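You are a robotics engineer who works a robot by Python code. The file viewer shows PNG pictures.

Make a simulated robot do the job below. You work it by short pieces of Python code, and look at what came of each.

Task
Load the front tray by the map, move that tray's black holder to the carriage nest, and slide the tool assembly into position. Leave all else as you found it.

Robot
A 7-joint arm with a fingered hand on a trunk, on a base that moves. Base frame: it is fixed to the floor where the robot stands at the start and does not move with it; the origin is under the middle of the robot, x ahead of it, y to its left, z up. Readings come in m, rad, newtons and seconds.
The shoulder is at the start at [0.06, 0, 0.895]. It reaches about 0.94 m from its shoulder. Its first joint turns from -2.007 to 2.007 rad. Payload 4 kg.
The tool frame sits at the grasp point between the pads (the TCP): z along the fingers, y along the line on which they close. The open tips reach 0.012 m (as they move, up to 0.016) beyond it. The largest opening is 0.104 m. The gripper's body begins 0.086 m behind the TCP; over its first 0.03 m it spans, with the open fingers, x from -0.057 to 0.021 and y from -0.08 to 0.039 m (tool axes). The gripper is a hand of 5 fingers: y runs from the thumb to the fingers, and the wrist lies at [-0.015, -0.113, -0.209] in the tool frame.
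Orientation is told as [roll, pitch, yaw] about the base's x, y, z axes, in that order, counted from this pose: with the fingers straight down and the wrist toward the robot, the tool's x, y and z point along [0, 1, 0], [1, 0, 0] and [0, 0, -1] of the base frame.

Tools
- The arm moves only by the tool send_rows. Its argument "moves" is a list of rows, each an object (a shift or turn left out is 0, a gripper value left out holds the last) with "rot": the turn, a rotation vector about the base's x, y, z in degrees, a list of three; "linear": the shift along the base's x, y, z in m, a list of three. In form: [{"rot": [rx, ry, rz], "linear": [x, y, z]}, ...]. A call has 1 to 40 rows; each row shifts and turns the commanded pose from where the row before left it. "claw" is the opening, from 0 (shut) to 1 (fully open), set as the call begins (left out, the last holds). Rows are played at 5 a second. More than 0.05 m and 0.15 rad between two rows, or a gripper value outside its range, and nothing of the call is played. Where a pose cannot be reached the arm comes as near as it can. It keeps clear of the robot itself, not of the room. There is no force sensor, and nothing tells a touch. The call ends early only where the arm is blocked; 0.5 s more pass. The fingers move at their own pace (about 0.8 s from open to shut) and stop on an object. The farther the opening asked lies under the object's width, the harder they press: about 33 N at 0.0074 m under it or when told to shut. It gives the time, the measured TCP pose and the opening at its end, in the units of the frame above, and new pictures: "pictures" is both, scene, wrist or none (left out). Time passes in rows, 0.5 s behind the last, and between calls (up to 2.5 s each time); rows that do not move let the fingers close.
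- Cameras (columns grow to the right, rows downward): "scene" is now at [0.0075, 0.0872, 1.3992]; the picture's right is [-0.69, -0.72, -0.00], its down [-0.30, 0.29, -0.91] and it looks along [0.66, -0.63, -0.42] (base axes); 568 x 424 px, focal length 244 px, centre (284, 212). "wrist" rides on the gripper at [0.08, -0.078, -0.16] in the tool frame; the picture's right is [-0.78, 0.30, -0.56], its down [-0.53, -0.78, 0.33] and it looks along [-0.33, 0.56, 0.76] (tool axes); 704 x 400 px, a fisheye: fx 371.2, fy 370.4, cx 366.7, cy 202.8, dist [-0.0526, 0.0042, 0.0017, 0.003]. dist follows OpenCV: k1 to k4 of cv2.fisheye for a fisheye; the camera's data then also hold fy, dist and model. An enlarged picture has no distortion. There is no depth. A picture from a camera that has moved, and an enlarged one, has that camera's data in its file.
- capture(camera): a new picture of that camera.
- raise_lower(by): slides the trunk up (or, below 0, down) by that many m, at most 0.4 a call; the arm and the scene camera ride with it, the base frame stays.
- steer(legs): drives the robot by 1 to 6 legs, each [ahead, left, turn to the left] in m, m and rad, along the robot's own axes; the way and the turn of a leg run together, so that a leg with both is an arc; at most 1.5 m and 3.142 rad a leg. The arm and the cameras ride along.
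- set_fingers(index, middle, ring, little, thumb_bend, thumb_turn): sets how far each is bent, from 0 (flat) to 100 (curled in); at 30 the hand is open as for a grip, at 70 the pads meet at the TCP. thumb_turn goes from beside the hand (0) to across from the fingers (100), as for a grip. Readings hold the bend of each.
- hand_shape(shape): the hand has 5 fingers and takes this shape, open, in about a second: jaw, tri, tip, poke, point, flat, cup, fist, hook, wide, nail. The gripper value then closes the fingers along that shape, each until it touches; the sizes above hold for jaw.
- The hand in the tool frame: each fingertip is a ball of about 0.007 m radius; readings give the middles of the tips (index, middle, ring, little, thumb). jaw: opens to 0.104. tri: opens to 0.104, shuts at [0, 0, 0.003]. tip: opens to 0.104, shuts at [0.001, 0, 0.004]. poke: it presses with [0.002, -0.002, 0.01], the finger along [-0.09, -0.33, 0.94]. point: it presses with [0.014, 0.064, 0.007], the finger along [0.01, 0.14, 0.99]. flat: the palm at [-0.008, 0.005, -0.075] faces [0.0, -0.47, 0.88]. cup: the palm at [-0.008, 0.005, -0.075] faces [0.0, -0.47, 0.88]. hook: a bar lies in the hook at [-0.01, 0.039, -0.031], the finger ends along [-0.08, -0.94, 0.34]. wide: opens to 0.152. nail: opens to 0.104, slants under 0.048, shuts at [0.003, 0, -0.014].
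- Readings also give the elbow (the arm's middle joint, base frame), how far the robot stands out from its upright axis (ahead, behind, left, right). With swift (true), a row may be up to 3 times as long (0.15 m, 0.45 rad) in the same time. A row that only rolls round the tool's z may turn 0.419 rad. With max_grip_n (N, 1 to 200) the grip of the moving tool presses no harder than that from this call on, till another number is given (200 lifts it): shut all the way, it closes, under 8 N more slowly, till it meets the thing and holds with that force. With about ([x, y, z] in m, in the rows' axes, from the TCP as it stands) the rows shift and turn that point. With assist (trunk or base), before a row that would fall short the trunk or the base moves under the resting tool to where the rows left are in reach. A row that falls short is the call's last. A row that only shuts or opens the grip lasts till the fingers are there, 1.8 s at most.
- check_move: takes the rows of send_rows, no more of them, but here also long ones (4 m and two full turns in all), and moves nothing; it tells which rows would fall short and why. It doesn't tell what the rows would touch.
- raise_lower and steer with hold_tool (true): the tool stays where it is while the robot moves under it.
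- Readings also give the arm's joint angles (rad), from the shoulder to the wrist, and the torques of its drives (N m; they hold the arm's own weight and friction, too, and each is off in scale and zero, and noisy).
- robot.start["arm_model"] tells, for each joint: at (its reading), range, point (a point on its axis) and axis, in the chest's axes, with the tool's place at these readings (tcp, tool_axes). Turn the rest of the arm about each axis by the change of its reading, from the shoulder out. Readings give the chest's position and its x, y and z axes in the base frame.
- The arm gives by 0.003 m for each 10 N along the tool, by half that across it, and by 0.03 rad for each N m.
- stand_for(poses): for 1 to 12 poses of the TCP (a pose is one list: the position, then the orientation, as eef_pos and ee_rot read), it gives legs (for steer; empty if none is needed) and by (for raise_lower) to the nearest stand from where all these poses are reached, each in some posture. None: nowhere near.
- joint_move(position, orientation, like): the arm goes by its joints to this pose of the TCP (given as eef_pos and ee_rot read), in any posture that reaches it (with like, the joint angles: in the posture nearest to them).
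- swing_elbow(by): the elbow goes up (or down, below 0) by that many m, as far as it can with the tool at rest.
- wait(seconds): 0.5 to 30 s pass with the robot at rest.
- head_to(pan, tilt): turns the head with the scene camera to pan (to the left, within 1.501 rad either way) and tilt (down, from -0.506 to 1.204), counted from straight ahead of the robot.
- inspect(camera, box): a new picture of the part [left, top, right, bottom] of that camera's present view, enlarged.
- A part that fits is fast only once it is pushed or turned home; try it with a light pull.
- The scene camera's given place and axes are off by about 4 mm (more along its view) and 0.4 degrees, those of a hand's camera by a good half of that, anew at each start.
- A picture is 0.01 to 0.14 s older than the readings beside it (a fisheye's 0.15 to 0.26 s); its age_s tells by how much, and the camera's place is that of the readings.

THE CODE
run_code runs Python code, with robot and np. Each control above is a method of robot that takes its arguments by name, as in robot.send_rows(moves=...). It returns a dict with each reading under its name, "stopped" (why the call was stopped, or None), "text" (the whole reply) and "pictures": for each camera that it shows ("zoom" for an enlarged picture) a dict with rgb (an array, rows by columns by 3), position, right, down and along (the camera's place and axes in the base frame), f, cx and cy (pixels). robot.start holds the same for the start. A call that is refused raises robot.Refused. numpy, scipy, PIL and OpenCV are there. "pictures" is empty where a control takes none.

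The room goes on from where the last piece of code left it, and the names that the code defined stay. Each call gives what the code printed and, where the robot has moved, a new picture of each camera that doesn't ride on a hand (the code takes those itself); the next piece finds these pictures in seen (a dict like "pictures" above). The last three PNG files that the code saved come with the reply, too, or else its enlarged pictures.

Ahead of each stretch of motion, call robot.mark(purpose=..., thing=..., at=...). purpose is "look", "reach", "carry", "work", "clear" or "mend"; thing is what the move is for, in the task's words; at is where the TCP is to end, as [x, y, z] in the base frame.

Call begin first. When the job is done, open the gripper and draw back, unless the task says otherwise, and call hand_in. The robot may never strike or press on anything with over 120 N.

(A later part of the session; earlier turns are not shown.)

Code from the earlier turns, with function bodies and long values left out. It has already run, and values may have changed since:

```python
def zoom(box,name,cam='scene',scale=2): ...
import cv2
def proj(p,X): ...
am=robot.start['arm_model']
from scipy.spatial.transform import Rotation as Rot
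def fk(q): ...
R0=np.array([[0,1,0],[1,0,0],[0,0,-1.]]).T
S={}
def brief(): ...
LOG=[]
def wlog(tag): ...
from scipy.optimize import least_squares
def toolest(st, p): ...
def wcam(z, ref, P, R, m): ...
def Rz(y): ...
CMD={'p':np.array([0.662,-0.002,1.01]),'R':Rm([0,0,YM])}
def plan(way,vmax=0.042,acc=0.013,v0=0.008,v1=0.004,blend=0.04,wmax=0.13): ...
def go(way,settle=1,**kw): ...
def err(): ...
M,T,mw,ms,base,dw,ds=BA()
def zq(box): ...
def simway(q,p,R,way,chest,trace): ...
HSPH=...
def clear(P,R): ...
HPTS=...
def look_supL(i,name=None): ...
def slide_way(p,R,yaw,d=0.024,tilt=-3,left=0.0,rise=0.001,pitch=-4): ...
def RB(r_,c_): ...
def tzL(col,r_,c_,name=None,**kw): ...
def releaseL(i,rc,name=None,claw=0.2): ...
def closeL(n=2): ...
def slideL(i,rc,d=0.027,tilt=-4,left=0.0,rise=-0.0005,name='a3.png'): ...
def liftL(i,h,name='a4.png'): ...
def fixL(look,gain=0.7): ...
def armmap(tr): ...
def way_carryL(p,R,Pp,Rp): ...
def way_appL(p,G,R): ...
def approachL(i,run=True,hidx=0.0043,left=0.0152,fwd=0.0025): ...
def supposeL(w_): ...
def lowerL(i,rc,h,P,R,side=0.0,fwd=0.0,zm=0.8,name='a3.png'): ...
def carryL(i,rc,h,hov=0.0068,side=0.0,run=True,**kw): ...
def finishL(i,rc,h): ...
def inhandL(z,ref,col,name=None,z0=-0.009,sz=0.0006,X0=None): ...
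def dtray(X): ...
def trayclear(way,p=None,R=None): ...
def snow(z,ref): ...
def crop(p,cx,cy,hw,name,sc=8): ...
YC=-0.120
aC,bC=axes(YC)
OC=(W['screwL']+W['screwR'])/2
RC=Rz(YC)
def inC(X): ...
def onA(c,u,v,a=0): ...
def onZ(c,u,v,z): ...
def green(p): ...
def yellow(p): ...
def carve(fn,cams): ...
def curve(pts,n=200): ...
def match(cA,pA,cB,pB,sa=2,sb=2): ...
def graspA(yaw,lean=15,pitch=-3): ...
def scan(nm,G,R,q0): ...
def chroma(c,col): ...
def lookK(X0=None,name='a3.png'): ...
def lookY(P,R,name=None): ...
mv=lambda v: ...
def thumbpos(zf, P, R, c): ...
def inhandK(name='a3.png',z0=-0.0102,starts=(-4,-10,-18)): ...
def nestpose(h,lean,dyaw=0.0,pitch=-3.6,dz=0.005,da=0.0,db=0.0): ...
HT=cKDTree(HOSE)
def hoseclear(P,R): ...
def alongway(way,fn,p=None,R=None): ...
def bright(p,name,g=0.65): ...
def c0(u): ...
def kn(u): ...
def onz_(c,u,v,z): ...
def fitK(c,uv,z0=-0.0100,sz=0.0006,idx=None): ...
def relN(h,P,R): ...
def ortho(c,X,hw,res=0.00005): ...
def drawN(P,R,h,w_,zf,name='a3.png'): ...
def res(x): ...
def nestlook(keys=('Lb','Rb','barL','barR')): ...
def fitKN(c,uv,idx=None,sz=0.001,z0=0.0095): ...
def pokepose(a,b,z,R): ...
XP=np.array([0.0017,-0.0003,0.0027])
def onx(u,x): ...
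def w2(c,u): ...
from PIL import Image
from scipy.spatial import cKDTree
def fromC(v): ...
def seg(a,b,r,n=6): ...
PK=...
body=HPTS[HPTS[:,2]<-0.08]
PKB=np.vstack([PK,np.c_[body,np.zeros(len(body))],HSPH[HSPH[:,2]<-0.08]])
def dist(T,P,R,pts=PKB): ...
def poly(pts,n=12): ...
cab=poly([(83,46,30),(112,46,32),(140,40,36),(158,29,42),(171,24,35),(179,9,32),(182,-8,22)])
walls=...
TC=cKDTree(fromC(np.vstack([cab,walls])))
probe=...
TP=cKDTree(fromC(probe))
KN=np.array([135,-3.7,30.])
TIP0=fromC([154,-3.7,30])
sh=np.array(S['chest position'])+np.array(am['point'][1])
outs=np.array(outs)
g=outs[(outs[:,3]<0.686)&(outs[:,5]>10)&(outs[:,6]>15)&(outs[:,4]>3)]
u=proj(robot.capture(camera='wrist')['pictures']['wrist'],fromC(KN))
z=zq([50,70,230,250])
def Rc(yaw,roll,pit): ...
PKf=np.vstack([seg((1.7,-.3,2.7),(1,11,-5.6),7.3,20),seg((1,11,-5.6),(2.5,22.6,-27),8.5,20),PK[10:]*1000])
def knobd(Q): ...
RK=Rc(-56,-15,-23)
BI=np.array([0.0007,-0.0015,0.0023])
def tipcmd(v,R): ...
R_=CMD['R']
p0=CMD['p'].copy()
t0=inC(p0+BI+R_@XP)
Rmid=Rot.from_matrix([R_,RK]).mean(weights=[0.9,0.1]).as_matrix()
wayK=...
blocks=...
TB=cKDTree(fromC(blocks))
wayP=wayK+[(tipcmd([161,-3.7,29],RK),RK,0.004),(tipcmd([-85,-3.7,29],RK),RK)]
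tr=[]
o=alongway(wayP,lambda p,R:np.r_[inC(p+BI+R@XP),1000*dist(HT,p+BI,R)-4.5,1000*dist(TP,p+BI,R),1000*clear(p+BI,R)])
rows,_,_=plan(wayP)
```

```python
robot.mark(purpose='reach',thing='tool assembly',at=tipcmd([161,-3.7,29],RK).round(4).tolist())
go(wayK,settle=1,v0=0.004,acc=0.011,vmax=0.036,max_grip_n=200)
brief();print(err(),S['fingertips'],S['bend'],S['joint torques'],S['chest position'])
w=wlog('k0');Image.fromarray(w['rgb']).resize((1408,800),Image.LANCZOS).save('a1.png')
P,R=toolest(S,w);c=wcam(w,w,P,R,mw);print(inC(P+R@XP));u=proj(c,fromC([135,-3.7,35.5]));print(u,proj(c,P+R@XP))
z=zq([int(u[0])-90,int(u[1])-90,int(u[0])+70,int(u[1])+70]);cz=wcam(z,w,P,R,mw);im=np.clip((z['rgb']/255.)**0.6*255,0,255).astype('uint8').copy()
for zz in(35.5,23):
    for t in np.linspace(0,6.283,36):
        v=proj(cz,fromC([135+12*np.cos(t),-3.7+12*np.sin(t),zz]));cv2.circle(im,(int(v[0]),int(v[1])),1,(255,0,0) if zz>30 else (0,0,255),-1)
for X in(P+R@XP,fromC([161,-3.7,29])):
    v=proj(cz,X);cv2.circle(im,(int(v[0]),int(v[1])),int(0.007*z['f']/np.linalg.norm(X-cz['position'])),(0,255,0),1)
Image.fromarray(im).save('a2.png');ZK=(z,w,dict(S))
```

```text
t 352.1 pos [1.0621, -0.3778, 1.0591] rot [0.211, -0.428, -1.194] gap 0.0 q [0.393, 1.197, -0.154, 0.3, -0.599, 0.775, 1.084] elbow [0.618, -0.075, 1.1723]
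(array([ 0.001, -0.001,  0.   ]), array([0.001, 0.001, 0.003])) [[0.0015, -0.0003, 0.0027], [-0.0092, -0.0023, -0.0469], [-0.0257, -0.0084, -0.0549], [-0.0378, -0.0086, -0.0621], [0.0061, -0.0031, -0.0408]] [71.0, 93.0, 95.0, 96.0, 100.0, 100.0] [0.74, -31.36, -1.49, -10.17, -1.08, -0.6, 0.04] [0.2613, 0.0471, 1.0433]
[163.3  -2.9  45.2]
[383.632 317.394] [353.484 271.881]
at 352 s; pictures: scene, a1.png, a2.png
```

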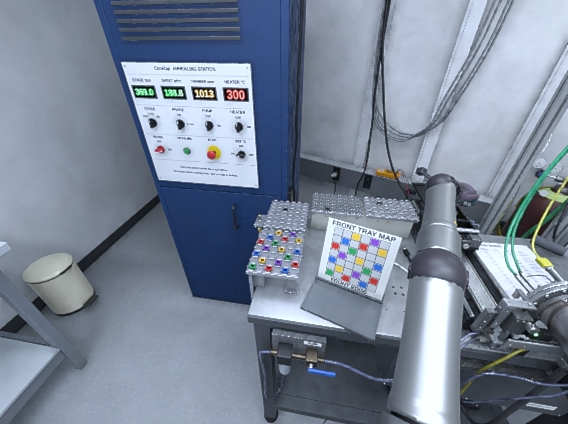

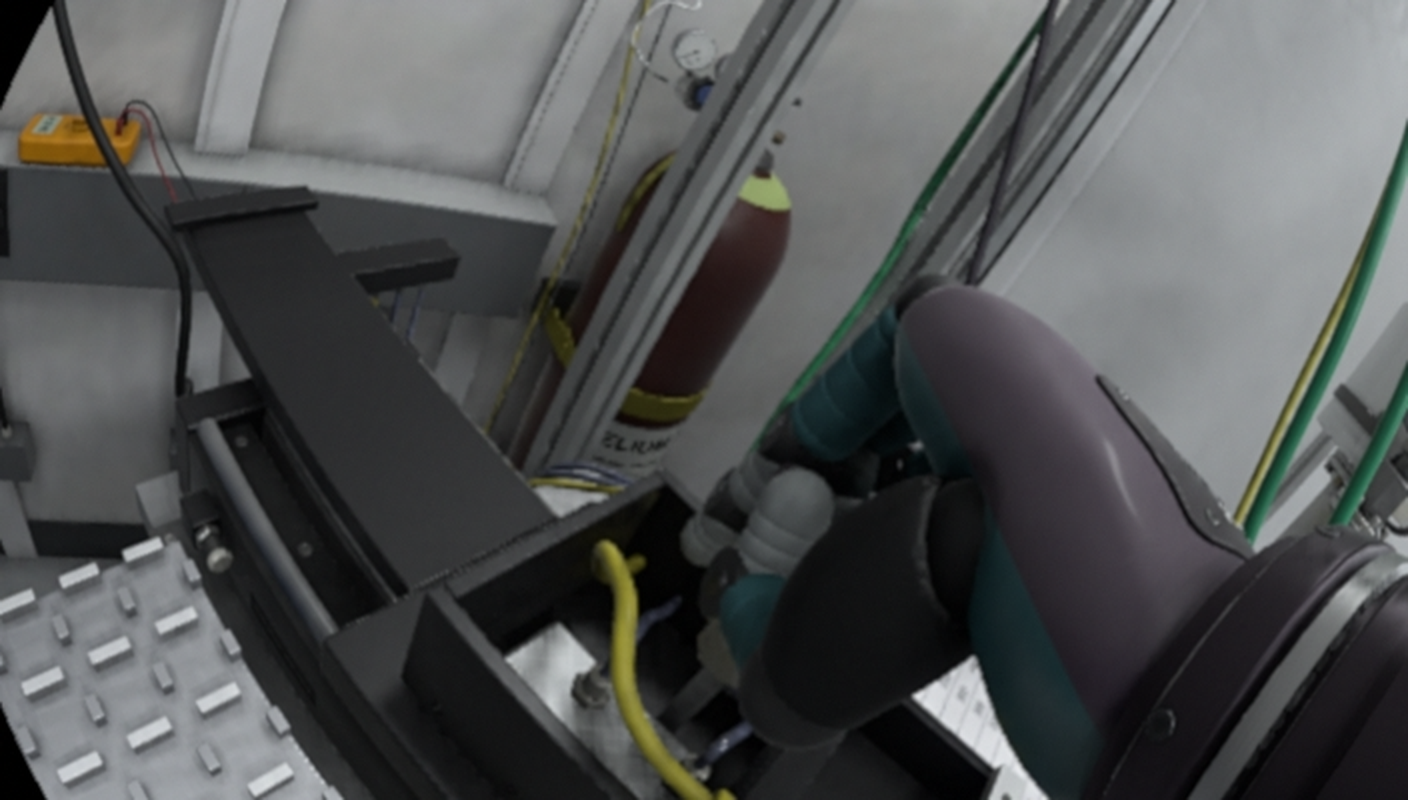

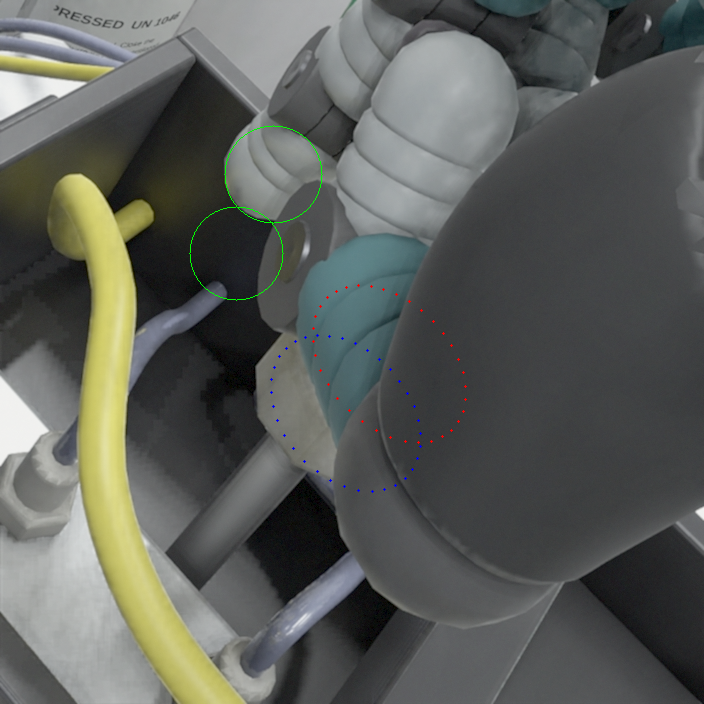

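```python
zo=zq([50,70,230,250]);co=wcam(zo,w,p0+BI,R_,mw)
print('cams',inC(co['position']),inC(cz['position']))
F={'corner':((339,167),(192,30)),'fit1':((291,447),(65,455)),'fit2':((453,517),(257,665)),'ycab':((403,302),(145,212)),'btube':((536,367),(220,290))}
def rayd(c,u):
    d=c['along']+c['right']*(u[0]-c['cx'])/c['f']+c['down']*(u[1]-c['cy'])/c['f'];return d/np.linalg.norm(d)
def tr2(c1,u1,c2,u2):
    d1,d2=rayd(c1,u1),rayd(c2,u2);t=np.linalg.lstsq(np.c_[d1,-d2],c2['position']-c1['position'],rcond=None)[0]
    A,B=c1['position']+t[0]*d1,c2['position']+t[1]*d2;return (A+B)/2,(B-A)
for dP in(np.zeros(3),CMD['p']+BI-P):
    c2=wcam(z,w,P+dP,R,mw);print('dP',dP@RC*1000)
    for k,(u1,u2) in F.items():
        X,e=tr2(co,u1,c2,u2);print(k,inC(X),(e@RC*1000).round(1))
    n=np.cross(rayd(c2,(285,450)),rayd(c2,(185,570)))
    for u1 in((449,335),(470,415),(487,490)):
        d=rayd(co,u1);t=(c2['position']-co['position'])@n/(d@n);print('knob',u1,inC(co['position']+t*d))
```

```text
cams [ 36.7  95.4 189.1] [132.2 143.9 173.9]
dP [0. 0. 0.]
corner [200.5 -46.9  18.9] [-0.8  1.2 -1.8]
fit1 [158.8  22.2   6.1] [-0.6  1.  -0.8]
fit2 [122.   21.9   6.3] [-0.6  1.  -0.7]
ycab [187.2 -41.3 -16.4] [-0.5  0.7 -0.8]
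btube [170.6 -71.1 -53.9] [ 4.6 -5.4  6.1]
knob (449, 335) [138.3  -5.6  33.9]
knob (470, 415) [137.9  -5.5   4.8]
knob (487, 490) [137.4  -4.4 -29. ]
dP [-0.331 -0.759  1.82 ]
corner [199.5 -46.2  20.9] [-0.2  0.3 -0.5]
fit1 [158.1  22.3   8. ] [-0.  0. -0.]
fit2 [121.4  22.2   8.5] [ 0. -0.  0.]
ycab [186.3 -40.7 -14.2] [ 0.2 -0.2  0.3]
btube [169.6 -69.8 -50.9] [ 5.4 -6.3  7. ]
knob (449, 335) [137.9  -5.2  34.5]
knob (470, 415) [137.5  -5.1   5.6]
knob (487, 490) [137.   -4.  -28.1]
at 352 s; pictures: 1029_zoom.png
```

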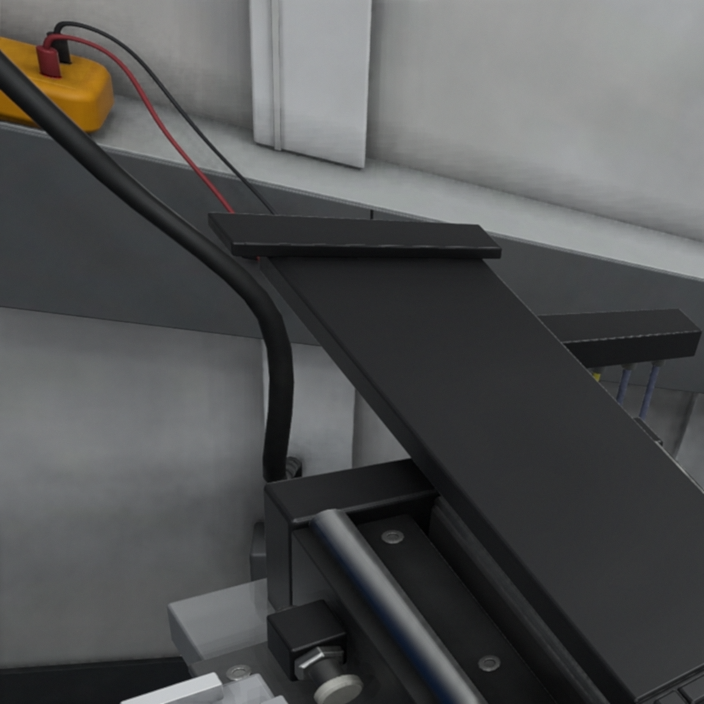

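```python
tq0=np.array(S['joint torques']);KB=-5.0;KZ=27.3
robot.mark(purpose='work',thing='tool assembly',at=tipcmd([-76,KB,KZ],RK).round(4).tolist())
go([(tipcmd([163,KB,KZ],RK),RK,0.004),(tipcmd([150,KB,KZ],RK),RK)],settle=1,v0=0.004,acc=0.003,v1=0.002,vmax=0.007)
brief();e=err();print('err',(e[0]@RC*1000).round(1),e[1],S['fingertips'][0],S['bend'],S['joint torques'],tq0)
w=wlog('k1');P,R=toolest(S,w);P=P+(RC@np.array([-0.33,-0.76,1.82]))/1000;print(inC(P+R@XP))
z=zq([293,227,453,387]);cz=wcam(z,w,P,R,mw);im=np.clip((z['rgb']/255.)**0.6*255,0,255).astype('uint8').copy()
for X in([199.5,-46.2,20.9],[158.1,22.3,8],[121.4,22.2,8.5],[186.3,-40.7,-14.2]):
    for s,col in((0,(255,0,0)),(5,(0,255,0)),(10,(0,128,255))):
        v=proj(cz,fromC(np.array(X)-[s,0,0]));cv2.circle(im,(int(v[0]),int(v[1])),3,col,-1)
Image.fromarray(im).save('a2.png')
zoom([120,70,200,120],'a1.png',scale=1)
```

```text
t 353.7 pos [1.0508, -0.3782, 1.0397] rot [0.216, -0.427, -1.194] gap 0.0 q [0.37, 1.121, -0.208, 0.513, -0.632, 0.658, 1.187] elbow [0.6129, -0.0653, 1.196]
err [ 3.1 -0.9  0.5] [ 0.003 -0.003  0.005] [0.0019, 0.0005, 0.0037] [71.0, 93.0, 95.0, 96.0, 100.0, 100.0] [0.66, -31.26, -2.09, -9.78, -1.27, -0.31, -0.04] [  0.74 -31.36  -1.49 -10.17  -1.08  -0.6    0.04]
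[151.9  -5.3  27.4]
at 354 s; pictures: scene, a2.png, a1.png
```

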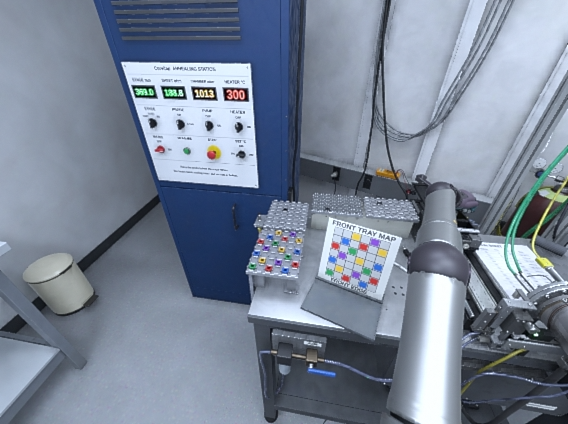

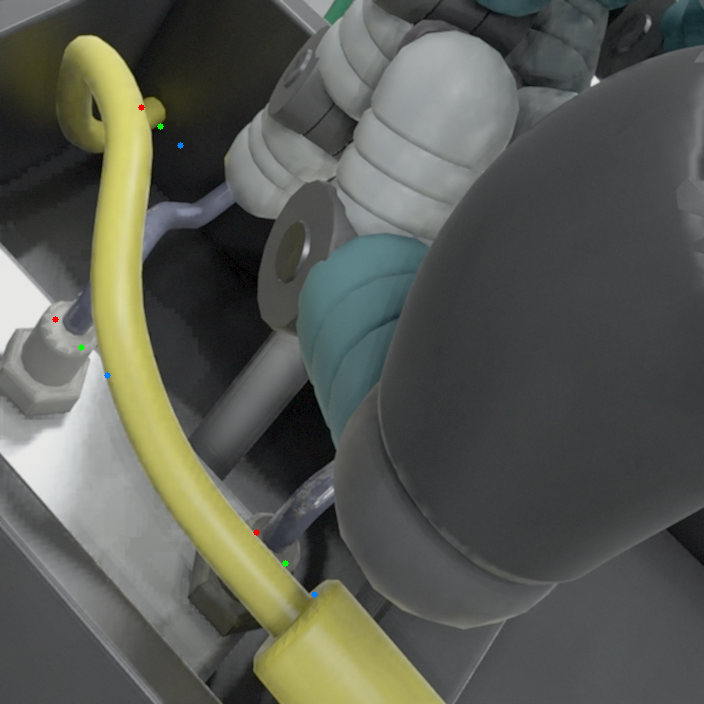

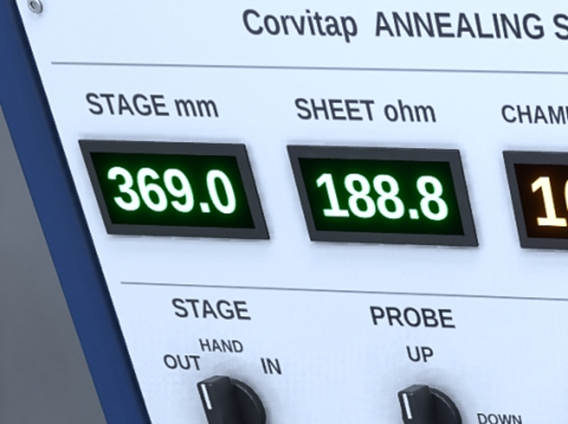

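```python
def carr(tag,exp):
    brief();e=err();print('err',(e[0]@RC*1000).round(1),e[1],S['fingertips'][0],S['bend'],S['joint torques'],S['chest position'])
    w=wlog(tag);P,R=toolest(S,w);P=P+(RC@np.array([-0.33,-0.76,1.82]))/1000;print(inC(P+R@XP))
    z=zq([293,227,453,387]);cz=wcam(z,w,P,R,mw);im=np.clip((z['rgb']/255.)**0.6*255,0,255).astype('uint8').copy()
    for X in([199.5,-46.2,20.9],[158.1,22.3,8],[121.4,22.2,8.5],[186.3,-40.7,-14.2]):
        for s,col in((exp-5,(255,0,0)),(exp,(0,255,0)),(exp+5,(0,128,255))):
            v=proj(cz,fromC(np.array(X)-[s,0,0]));cv2.circle(im,(int(v[0]),int(v[1])),3,col,-1)
    Image.fromarray(im).save('a2.png');bright(w,'a3.png');return w,P,R
go([(tipcmd([141,KB,KZ],RK),RK)],settle=0,v0=0.003,acc=0.002,v1=0.002,vmax=0.004)
carr('k2',12);zoom([120,70,200,120],'a1.png',scale=1)
```

```text
t 355.1 pos [1.0426, -0.3767, 1.0403] rot [0.218, -0.427, -1.194] gap 0.0 q [0.36, 1.075, -0.227, 0.6, -0.642, 0.62, 1.216] elbow [0.6066, -0.0598, 1.2105]
err [ 3.8 -0.3  1.1] [ 0.004 -0.005  0.006] [0.002, 0.0023, 0.0042] [71.0, 93.0, 95.0, 96.0, 100.0, 100.0] [1.96, -30.11, -2.27, -9.18, -1.34, 0.29, -0.14] [0.2619, 0.048, 1.044]
[143.8  -4.6  27.8]
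at 355 s; pictures: scene, a2.png, a3.png, a1.png
```

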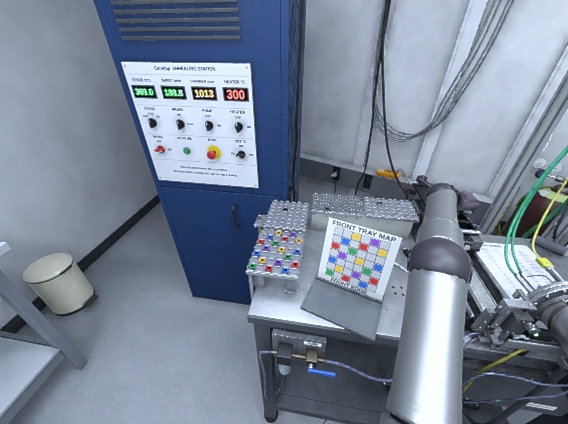

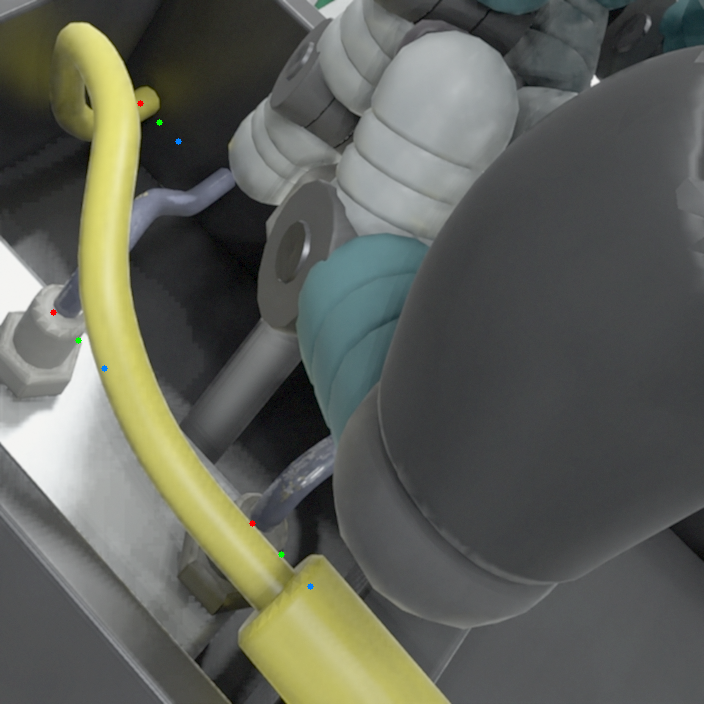

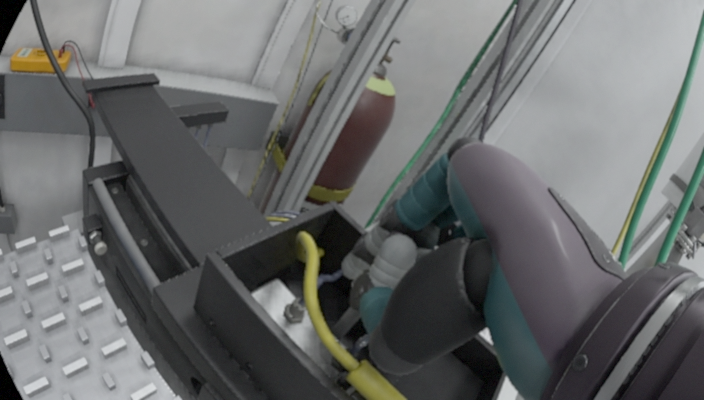

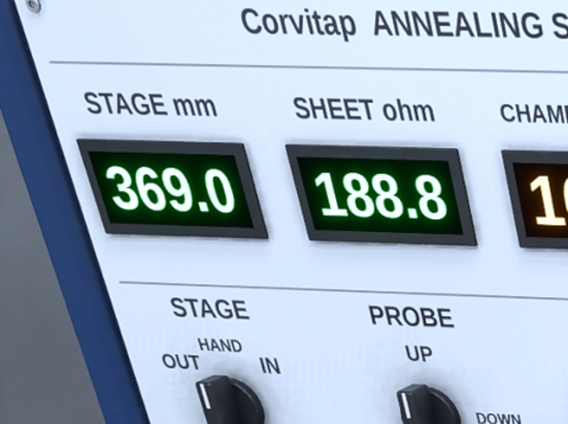

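```python
def knobd(Q):
    d=Q[:,:3]-np.array([137.7,-5.1,28]);r=np.hypot(d[:,0],d[:,1]);dr=np.maximum(r-12,0);dz=np.sign(d[:,2])*np.maximum(abs(d[:,2])-6.5,0)
    n=np.c_[d[:,0]/r*dr,d[:,1]/r*dr,dz];L=np.linalg.norm(n,axis=1);i=(L-Q[:,3]).argmin();return (L-Q[:,3])[i],i,n[i]/max(L[i],1e-9)
for o in[(-56,-15,-23),(-80,-12,-18),(-80,-8,-14),(-85,-10,-12),(-90,-8,-12),(-75,-12,-14)]:
    Rw=Rc(*o);R=RC.T@Rw
    for b,zz in((-5,27),(-2.5,27)):
        for a in np.arange(175,140,-0.25):
            Q=np.c_[np.array([a,b,zz])+(PKf[:,:3]-XP*1000)@R.T,PKf[:,3]];d,i,n=knobd(Q)
            if d<0: break
        P=fromC([a-3,b,zz])-Rw@XP
        dd=[np.linalg.norm(P-aC*s+Rw@np.array([-0.015,-0.113,-0.209])-sh) for s in(0.03,0.06,0.09)]
        print(o,b,zz,'a',a,'i',i,'n',n,'n_tool',R.T@n,'rest',round(knobd(Q[40:])[0],1),'car',round(1000*dist(TC,P,Rw),1),'hose',round(1000*min(dist(HT,P-aC*s,Rw) for s in np.linspace(0.06,0.24,19))-4.5,1),'probe',round(1000*dist(TP,P-aC*0.24,Rw)),np.round(dd,3))
```

```text
(-56, -15, -23) -5 27 a 156.75 i 0 n [ 1.     0.005 -0.   ] n_tool [0.823 0.427 0.376] rest 14.0 car 6.8 hose 10.9 probe 18 [0.653 0.626 0.598]
(-56, -15, -23) -2.5 27 a 156.75 i 0 n [ 0.991  0.135 -0.   ] n_tool [0.885 0.319 0.339] rest 16.0 car 5.7 hose 13.3 probe 19 [0.653 0.625 0.597]
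(-80, -12, -18) -5 27 a 157.5 i 20 n [ 0.838 -0.432  0.334] n_tool [0.811 0.585 0.032] rest 17.0 car 5.9 hose 20.0 probe 56 [0.703 0.675 0.648]
(-80, -12, -18) -2.5 27 a 158.5 i 20 n [ 0.887 -0.315  0.337] n_tool [0.878 0.478 0.02 ] rest 16.7 car 5.2 hose 22.5 probe 58 [0.704 0.676 0.648]
(-80, -8, -14) -5 27 a 157.0 i 4 n [ 0.995 -0.104  0.   ] n_tool [0.938 0.236 0.253] rest 17.5 car 8.2 hose 16.1 probe 61 [0.719 0.691 0.664]
(-80, -8, -14) -2.5 27 a 157.5 i 20 n [ 0.894 -0.354  0.274] n_tool [0.858 0.514 0.   ] rest 16.9 car 7.6 hose 18.5 probe 61 [0.719 0.691 0.663]
(-85, -10, -12) -5 27 a 157.25 i 7 n [ 0.983 -0.181  0.   ] n_tool [0.946 0.226 0.233] rest 17.3 car 6.2 hose 22.4 probe 69 [0.732 0.704 0.676]
(-85, -10, -12) -2.5 27 a 158.25 i 20 n [ 0.893 -0.339  0.295] n_tool [ 0.901  0.432 -0.042] rest 16.9 car 5.7 hose 24.7 probe 70 [0.732 0.704 0.677]
(-90, -8, -12) -5 27 a 158.0 i 20 n [ 0.847 -0.479  0.23 ] n_tool [0.877 0.481 0.019] rest 16.5 car 7.3 hose 22.4 probe 74 [0.744 0.716 0.688]
(-90, -8, -12) -2.5 27 a 159.25 i 20 n [ 0.906 -0.358  0.228] n_tool [0.933 0.359 0.015] rest 16.1 car 6.7 hose 24.8 probe 75 [0.744 0.716 0.688]
(-75, -12, -14) -5 27 a 157.0 i 2 n [ 0.999 -0.045  0.   ] n_tool [0.938 0.245 0.246] rest 18.5 car 6.1 hose 17.6 probe 57 [0.707 0.679 0.651]
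(-75, -12, -14) -2.5 27 a 157.0 i 7 n [ 0.999 -0.04   0.   ] n_tool [0.939 0.24  0.245] rest 17.9 car 5.7 hose 20.0 probe 57 [0.707 0.679 0.651]
at 355 s; pictures: none, as the robot has not moved
```

```python
RK2=Rc(-76,-12,-15);KB2=-3.2
w1=[(tipcmd([55,KB2,27.0],RK2),RK2)]
tr=[];simway(np.array(S['joint angles']),CMD['p'],CMD['R'],w1+[(tipcmd([-88,KB2,27],RK2),RK2)],np.array(S['chest position']),tr);print(np.array(tr).round(2),armmap(tr))
print(alongway(w1,lambda p,R:np.linalg.norm(p+R@np.array([-0.015,-0.113,-0.209])-sh)))
robot.mark(purpose='work',thing='tool assembly',at=tipcmd([-80,KB2,27],RK2).round(4).tolist())
go(w1,settle=0,v0=0.004,acc=0.003,v1=0.004,vmax=0.011,wmax=0.06)
e=err();ft=np.array(S['fingertips'][0])-XP;print('err',(e[0]@RC*1000).round(1),'finger',ft*1000,S['joint torques'])
if np.linalg.norm(ft)<0.005 and np.linalg.norm(e[0])<0.006:
    go([(tipcmd([-56,KB2,27.0],RK2),RK2)],settle=0,v0=0.004,acc=0.003,v1=0.003,vmax=0.011)
    carr('k3',207)
else: carr('k3',96)
zoom([400,230,568,380],'a1.png',scale=1)
```

```text
[[ 0.35  1.06 -0.25  0.64 -0.65  0.63  1.25]
 [ 0.34  1.02 -0.26  0.69 -0.64  0.66  1.29]
 [ 0.32  0.98 -0.28  0.76 -0.63  0.73  1.34]
 [ 0.3   0.91 -0.3   0.86 -0.62  0.79  1.4 ]
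 [ 0.27  0.8  -0.33  1.04 -0.63  0.76  1.46]
 [ 0.25  0.7  -0.37  1.23 -0.68  0.68  1.51]
 [ 0.22  0.62 -0.41  1.36 -0.71  0.62  1.54]
 [ 0.2   0.57 -0.43  1.45 -0.74  0.59  1.56]
 [ 0.19  0.54 -0.45  1.5  -0.76  0.57  1.58]
 [ 0.19  0.53 -0.45  1.51 -0.77  0.56  1.58]] 0.041033379637940105
[0.666 0.661 0.653 0.647 0.642 0.64  0.639]
err [1.  0.5 1.8] finger [  3.6 -11.2  -5.9] [0.02, -27.29, -2.14, -9.09, -1.41, -0.19, 0.03]
t 357.9 pos [0.9548, -0.3631, 1.0408] rot [0.212, -0.261, -1.503] gap 0.0 q [0.312, 0.906, -0.265, 0.831, -0.625, 0.864, 1.415] elbow [0.5778, -0.0356, 1.2606]
err [1.  0.5 1.8] [-0.001 -0.001 -0.001] [0.0053, -0.0115, -0.0032] [76.0, 93.0, 95.0, 96.0, 100.0, 100.0] [0.02, -27.29, -2.14, -9.09, -1.41, -0.19, 0.03] [0.2595, 0.0493, 1.0428]
[55.  -1.9 28.4]
at 358 s; pictures: scene, a2.png, a3.png, a1.png
```

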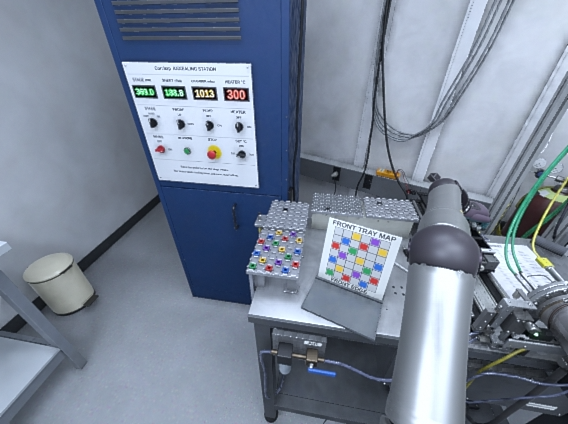

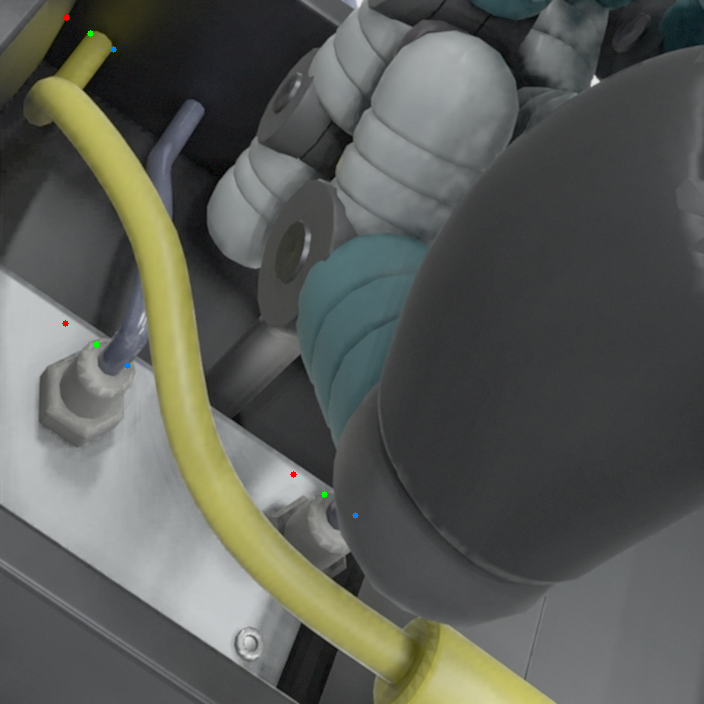

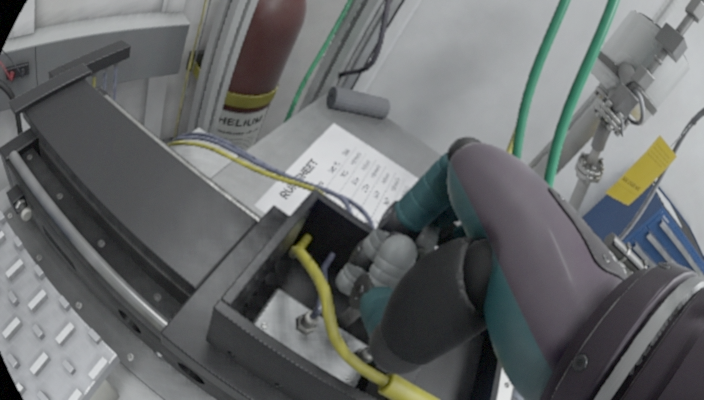

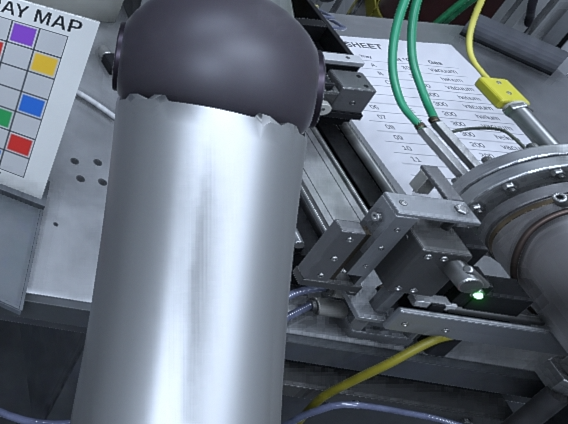

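```python
w=wlog('k3b');P,R=toolest(S,w);P=P+(RC@np.array([-0.33,-0.76,1.82]))/1000
z=zq([293,227,453,387]);cz=wcam(z,w,P,R,mw)
# carriage shift from fittings
obs=[([158.1,22.3,8],(112,362)),([186.3,-40.7,-14.2],(100,42))]
s=least_squares(lambda x:np.concatenate([proj(cz,fromC(np.array(X)-[x[0],x[1],0]))-u for X,u in obs]),[96,0]);print(s.x,s.fun)
sC=s.x[0]
for nm,v in(('tip',(5.3,-11.5,-3.2)),('DIP',(3,2.5,-8)),('PIP',(3.3,18,-28)),('thumbtip',(6,-3,-41)),('thumbIP',(8,-25,-35))):
    print(nm,inC(P+R@np.array(v)/1000)+[sC,s.x[1],0])
Pc=P+aC*sC/1000
d=TC.query(Pc+PKB[:,:3]@R.T);i=np.argsort(d[0]-PKB[:,3])[:4]
for j in i: print(PKB[j]*1000,(d[0][j]-PKB[j,3])*1000,inC(TC.data[d[1][j]]))
z2=zq([325,235,405,315]);bright(z2,'a1.png',0.55)
print(S['fingertips'],S['bend'])
```

```text
[98.705 -0.717] [-0.966 -1.747  0.98   2.748]
tip [153.605  10.083  31.8  ]
DIP [152.705  -2.717  39.5  ]
PIP [150.705 -13.217  62.5  ]
thumbtip [146.205  10.083  69.9  ]
thumbIP [145.705  30.183  58.9  ]
[  8. -25. -35.  13.] 7.0314910919197455 [153.1  32.   40.4]
[  8.  -25.  -35.    9.5] 10.531491091919746 [153.1  32.   40.4]
[  7.6 -20.6 -36.2   9.5] 12.986638495931375 [154.7  31.   40.9]
[  7.4 -28.2 -43.   13. ] 14.317069954638535 [149.8  34.   39.3]
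[[0.0053, -0.0115, -0.0032], [-0.0092, -0.0023, -0.0469], [-0.0257, -0.0084, -0.0549], [-0.0378, -0.0086, -0.0621], [0.0061, -0.0031, -0.0408]] [76.0, 93.0, 95.0, 96.0, 100.0, 100.0]
at 358 s; pictures: a1.png
```

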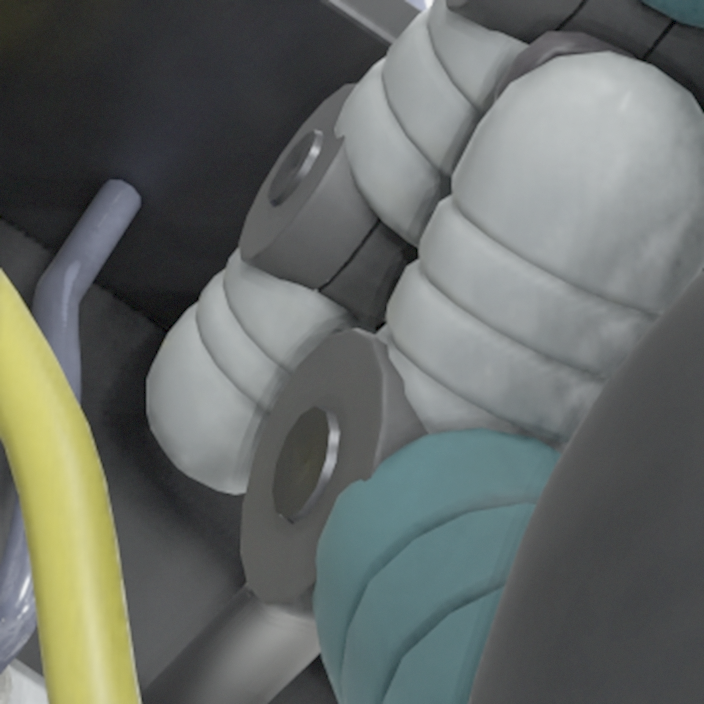

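```python
KB3,KZ3=-7.0,22.0
go([(tipcmd([57.5,KB3,KZ3],RK2),RK2,0.002),(tipcmd([-55,KB3,KZ3],RK2),RK2)],settle=0,v0=0.0035,acc=0.0025,v1=0.003,vmax=0.011)
w,P,R=carr('k4',212)
zoom([400,230,568,380],'a1.png',scale=1)
```

```text
t 361.5 pos [0.848, -0.3543, 1.0352] rot [0.214, -0.263, -1.499] gap 0.0 q [0.257, 0.614, -0.361, 1.367, -0.756, 0.623, 1.562] elbow [0.5138, -0.0048, 1.3295]
err [3.9 0.3 1.2] [-0.002 -0.003  0.004] [0.002, 0.0021, 0.0037] [70.0, 93.0, 95.0, 96.0, 100.0, 100.0] [2.98, -20.04, -2.93, -6.46, -1.23, 0.57, -0.27] [0.2598, 0.0492, 1.0429]
[-52.1  -6.3  22.9]
at 362 s; pictures: scene, a2.png, a3.png, a1.png
```

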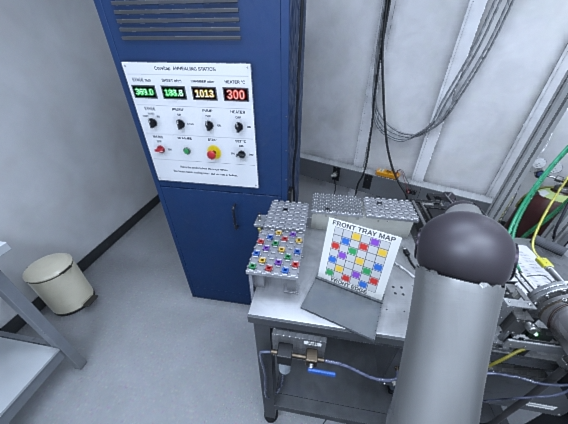

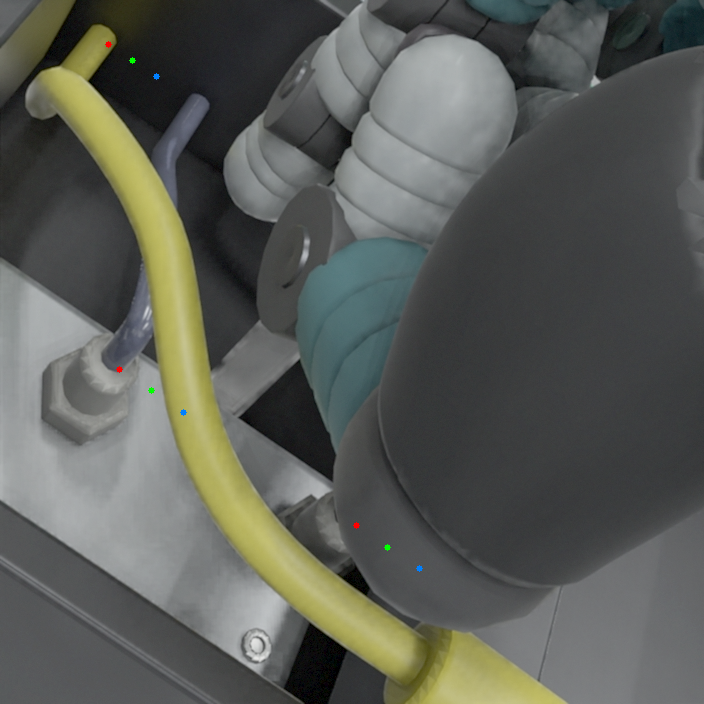

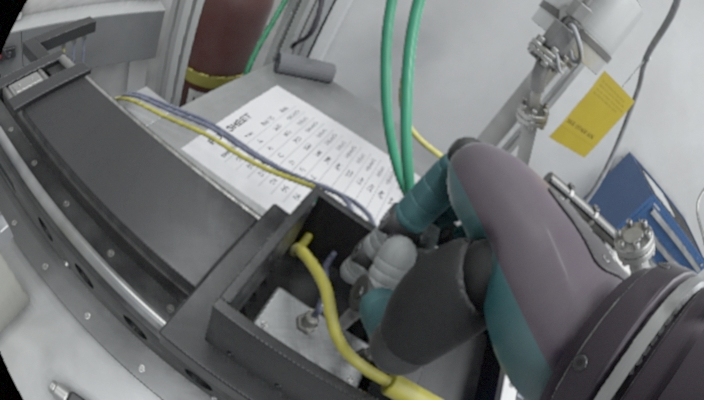

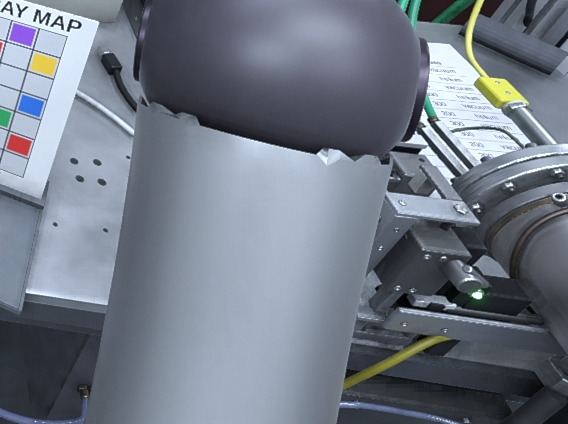

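```python
zr=zq([293,227,453,387]);czr=wcam(zr,w,P,R,mw)
def hitz(c,u,zz):
    d=rayd(c,u);t=(OC[2]+zz/1000-c['position'][2])/d[2];return c['position']+t*d
def g_(z): return cv2.cvtColor(z['rgb'],cv2.COLOR_RGB2GRAY)
TPL=[((257,645),-1.0,22),((90,400),3.0,45)]
s4=least_squares(lambda x:np.concatenate([proj(czr,fromC(np.array(X)-[x[0],x[1],0]))-u for X,u in [([158.1,22.3,8],(113,361)),([186.3,-40.7,-14.2],(103,36))]]),[206,0]).x;print('s4',s4)
def follow(tag):
    w=wlog(tag);P,R=toolest(S,w);P=P+(RC@np.array([-0.33,-0.76,1.82]))/1000;z=zq([293,227,453,387]);c=wcam(z,w,P,R,mw);out=[];rel=[]
    for u,zz,h in TPL:
        m=cv2.matchTemplate(g_(z),g_(zr)[u[1]-h:u[1]+h+1,u[0]-h:u[0]+h+1],cv2.TM_CCOEFF_NORMED);i,j=np.unravel_index(m.argmax(),m.shape)
        out.append(np.r_[(hitz(czr,u,zz)-hitz(c,(j+h,i+h),zz))@RC[:,:2]*1000+[s4[0],0],m.max()]);rel.append((j+h-u[0],i+h-u[1]))
    e=err();print(tag,'cmd a',inC(CMD['p']+BI+CMD['R']@XP)[0],'hand a',inC(P+R@XP)[0],'carriage',np.round(out,1).tolist(),'px',np.array(rel).tolist(),'err',(e[0]@RC*1000).round(1),'finger',((np.array(S['fingertips'][0])-XP)*1000).round(1),S['bend'][0],S['joint torques'])
    bright(z,'a2.png',0.6);bright(w,'a3.png');return np.mean(out,0)[0]
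follow('k4b')
go([(tipcmd([-79,-4.8,22.5],RK2),RK2)],settle=0,v0=0.003,acc=0.002,v1=0.0015,vmax=0.005)
follow('k5');zoom([440,250,560,360],'a1.png',scale=1)
```

```text
s4 [206.475   0.192]
k4b cmd a -55.0 hand a -52.6 carriage [[206.1, 0.7, 1.0], [206.1, 0.7, 1.0]] px [[0, 0], [0, 0]] err [3.9 0.3 1.2] finger [0.3 2.4 1. ] 70.0 [2.98, -20.04, -2.93, -6.46, -1.23, 0.57, -0.27]
k5 cmd a -79.0 hand a -82.9 carriage [[224.9, 34.0, 0.7], [301.4, 113.0, 0.5]] px [[13, -240], [551, -272]] err [-2.9 -6.8  1.1] finger [ 0.5 -0.7  0.4] 71.0 [-5.44, -21.2, 1.59, -11.29, -0.26, -1.23, 0.21]
at 364 s; pictures: scene, a2.png, a3.png, a1.png
```

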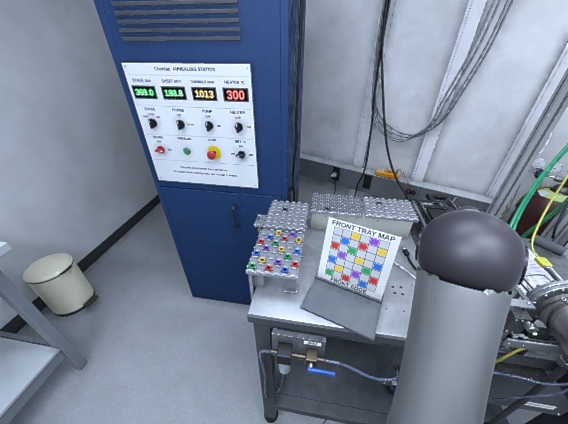

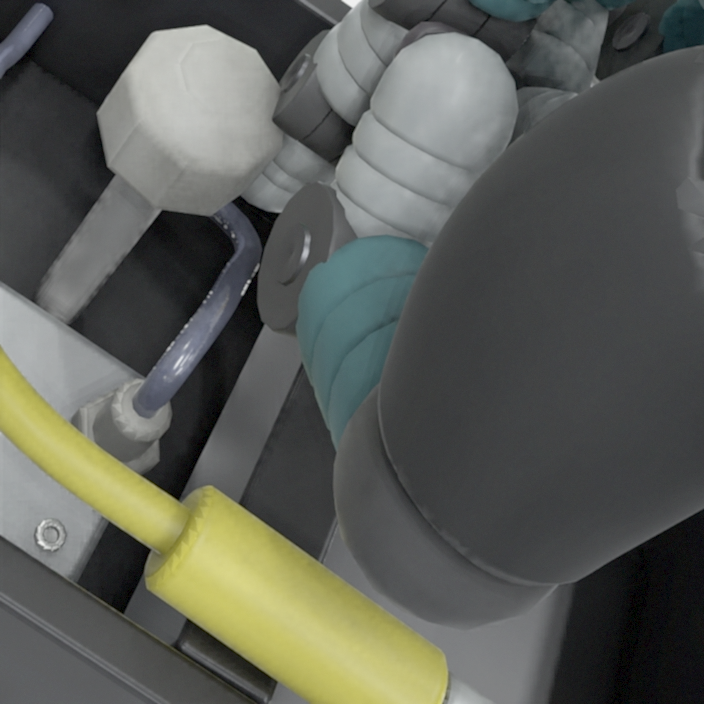

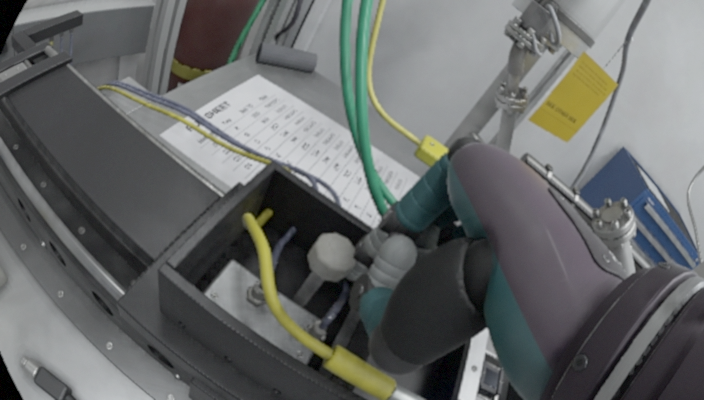

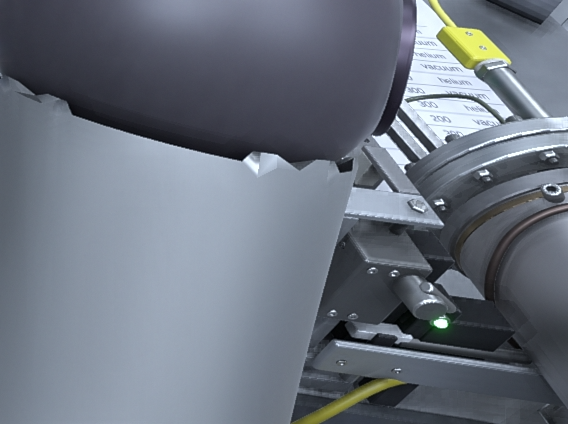

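```python
w=wlog('k5b');P,R=toolest(S,w);P=P+(RC@np.array([-0.33,-0.76,1.82]))/1000;z=zq([293,227,453,387]);c=wcam(z,w,P,R,mw)
print('screw',(hitz(czr,(257,645),-1)-hitz(c,(50,535),-1))@RC*1000+[s4[0],0,0])
print('fit2',np.array([121.4,22.2,8.5])-inC(hitz(c,(146,407),8.5)))
print('knob top',inC(hitz(c,(213,88),34.5)),'tip',inC(P+R@np.array(S['fingertips'][0])),'DIP',inC(P+R@np.array([1,11,-5.6])/1000))
brief();print(S['joint torques'],err())
z2=zq([440,310,540,400]);bright(z2,'a1.png',0.55)
z3=zq([0,170,200,400]);bright(z3,'a2.png',0.6)
z4=zq([300,210,400,310]);bright(z4,'a3.png',0.6)
```

```text
screw [206.488   1.874   0.   ]
fit2 [206.    1.9   0. ]
knob top [-68.9  -7.7  34.5] tip [-82.4 -10.   22.8] DIP [-83.6 -19.8  33.9]
t 363.6 pos [0.8168, -0.3554, 1.0356] rot [0.206, -0.261, -1.511] gap 0.0 q [0.236, 0.555, -0.4, 1.468, -0.789, 0.59, 1.588] elbow [0.4968, 0.0047, 1.3383]
[-5.44, -21.2, 1.59, -11.29, -0.26, -1.23, 0.21] (array([-0.004, -0.006,  0.001]), array([-0.001,  0.005, -0.01 ]))
at 364 s; pictures: a1.png, a2.png, a3.png
```

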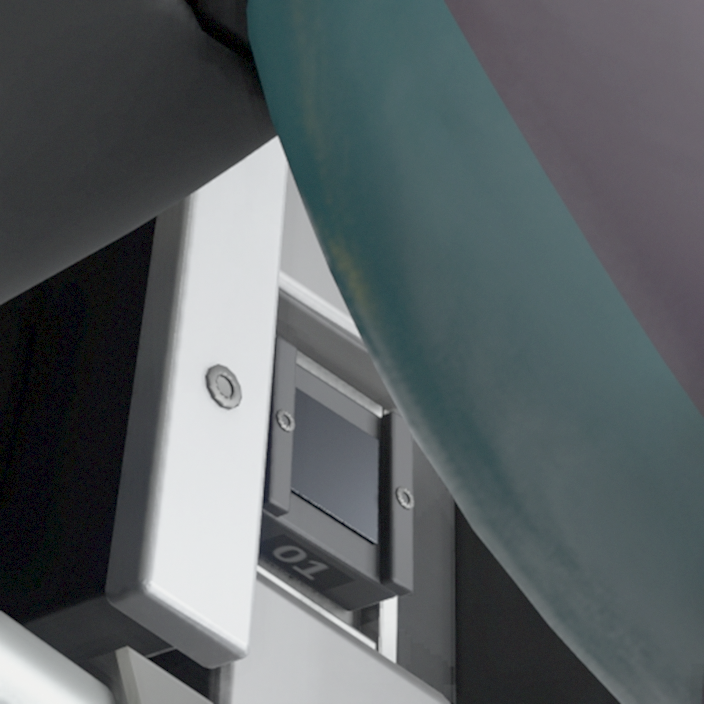

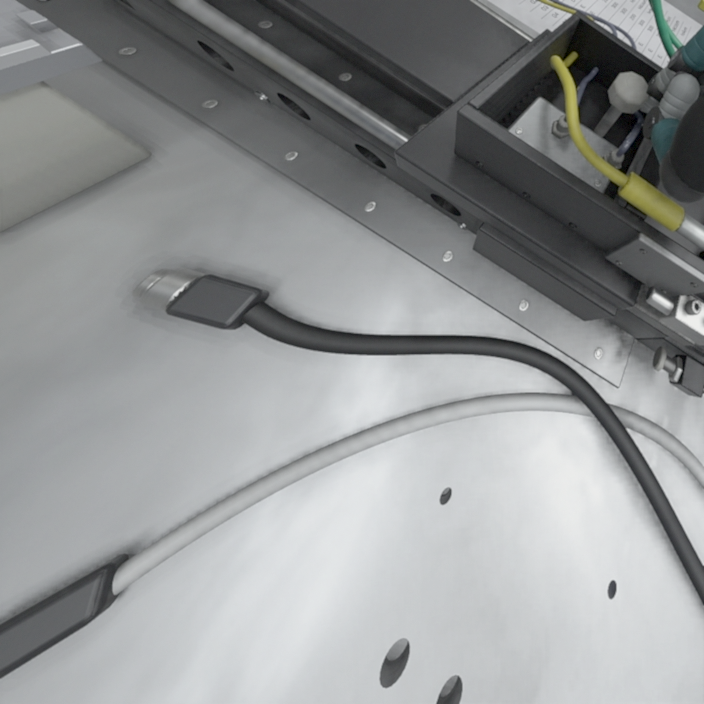

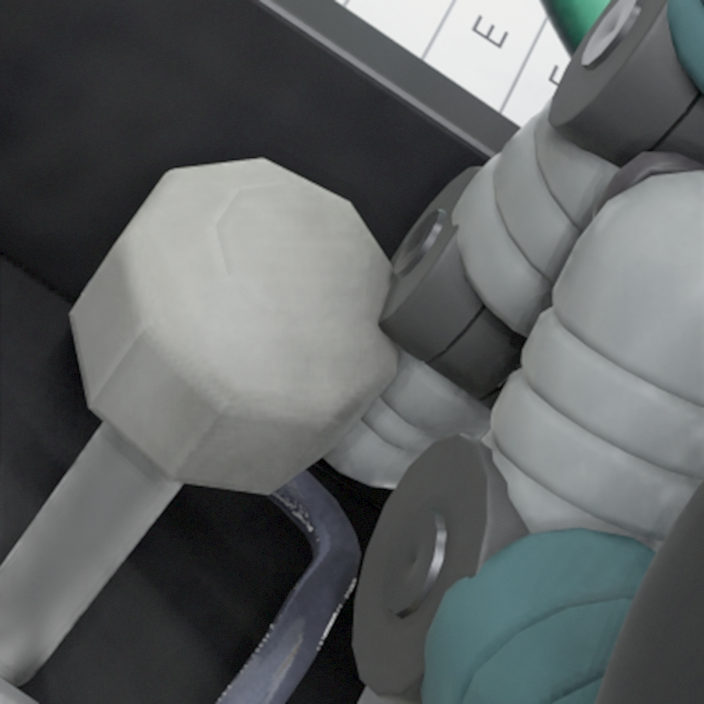

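```python
def frames(q):
    R=np.eye(3);t=np.zeros(3);o=[]
    for i in range(7):
        a=np.array(am['axis'][i]);a=a/np.linalg.norm(a);p=np.array(am['point'][i])
        P_=R@p+t;A_=R@a;Ri=Rot.from_rotvec(a*(q[i]-am['at'][i])).as_matrix();t=t+R@(p-Ri@p);R=R@Ri;o.append((P_,A_,R.copy()))
    return o
def regr(q,j):
    o=frames(q);g=np.array([0,0,9.81]);r=[1.0]
    for i in range(max(j,1),7):
        r+=[o[j][1]@np.cross(o[i][2][:,k],g) for k in range(3)]
    return r
st=[l[1] for l in LOG if not l[0].startswith('k') and 'joint torques' in l[1]]+[l[1] for l in LOG if l[0]=='k0']
uq={tuple(s_['joint angles']):s_ for s_ in st};st=list(uq.values());print(len(st))
Wg=[]
for j in range(7):
    A=np.array([regr(s_['joint angles'],j) for s_ in st]);y=np.array([s_['joint torques'][j] for s_ in st])
    wj=np.linalg.solve(A.T@A+0.05*np.eye(A.shape[1]),A.T@y);Wg.append(wj);print(j,np.std(A@wj-y).round(2),end='; ')
def force(s_):
    q=s_['joint angles'];o=frames(q);P_,R_t,_=fk(q);X=P_+R_t@XP
    dt=np.array(s_['joint torques'])-[np.dot(regr(q,j),Wg[j]) for j in range(7)]
    J=np.array([np.cross(a,X-p) for p,a,_ in o]);wt=1/np.array([.7,.8,.5,.5,.25,.25,.15])
    F=np.linalg.lstsq(J*wt[:,None],dt*wt,rcond=None)[0];return (F@RC).round(1),(dt-J@F).round(1)
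print()
for l in LOG:
    if l[0] in('k0','k1','k2','k3','k4','k5'): print(l[0],'hand pushes with',*force(l[1]))
z3=zq([130,330,330,400]);bright(z3,'a2.png',0.6)
z4=zq([300,340,560,400]);bright(z4,'a3.png',0.6)
```

```text
141
0 0.37; 1 0.76; 2 0.42; 3 0.65; 4 0.22; 5 0.09; 6 0.05; 
k0 hand pushes with [-0.3 -0.5  0.3] [ 0.2 -0.4  0.   0.3  0.1 -0.1 -0. ]
k1 hand pushes with [-3.   0.5  1.3] [-0.  -0.6  0.   0.6 -0.1 -0.2 -0. ]
k2 hand pushes with [-5.5  0.4  1. ] [ 0.3 -0.4  0.4  0.3 -0.1 -0.1 -0.1]
k3 hand pushes with [-1.3  0.4  0.2] [-0.2 -0.4  0.1  0.5 -0.2 -0.1  0. ]
k4 hand pushes with [-4.3 -0.7 -1.7] [ 1.  -1.   0.6  0.6 -0.2 -0.3 -0.1]
k5 hand pushes with [0.9 9.3 5. ] [-0.2  0.2 -0.1 -0.2  0.1  0.1  0.1]
at 364 s; pictures: a2.png, a3.png
```

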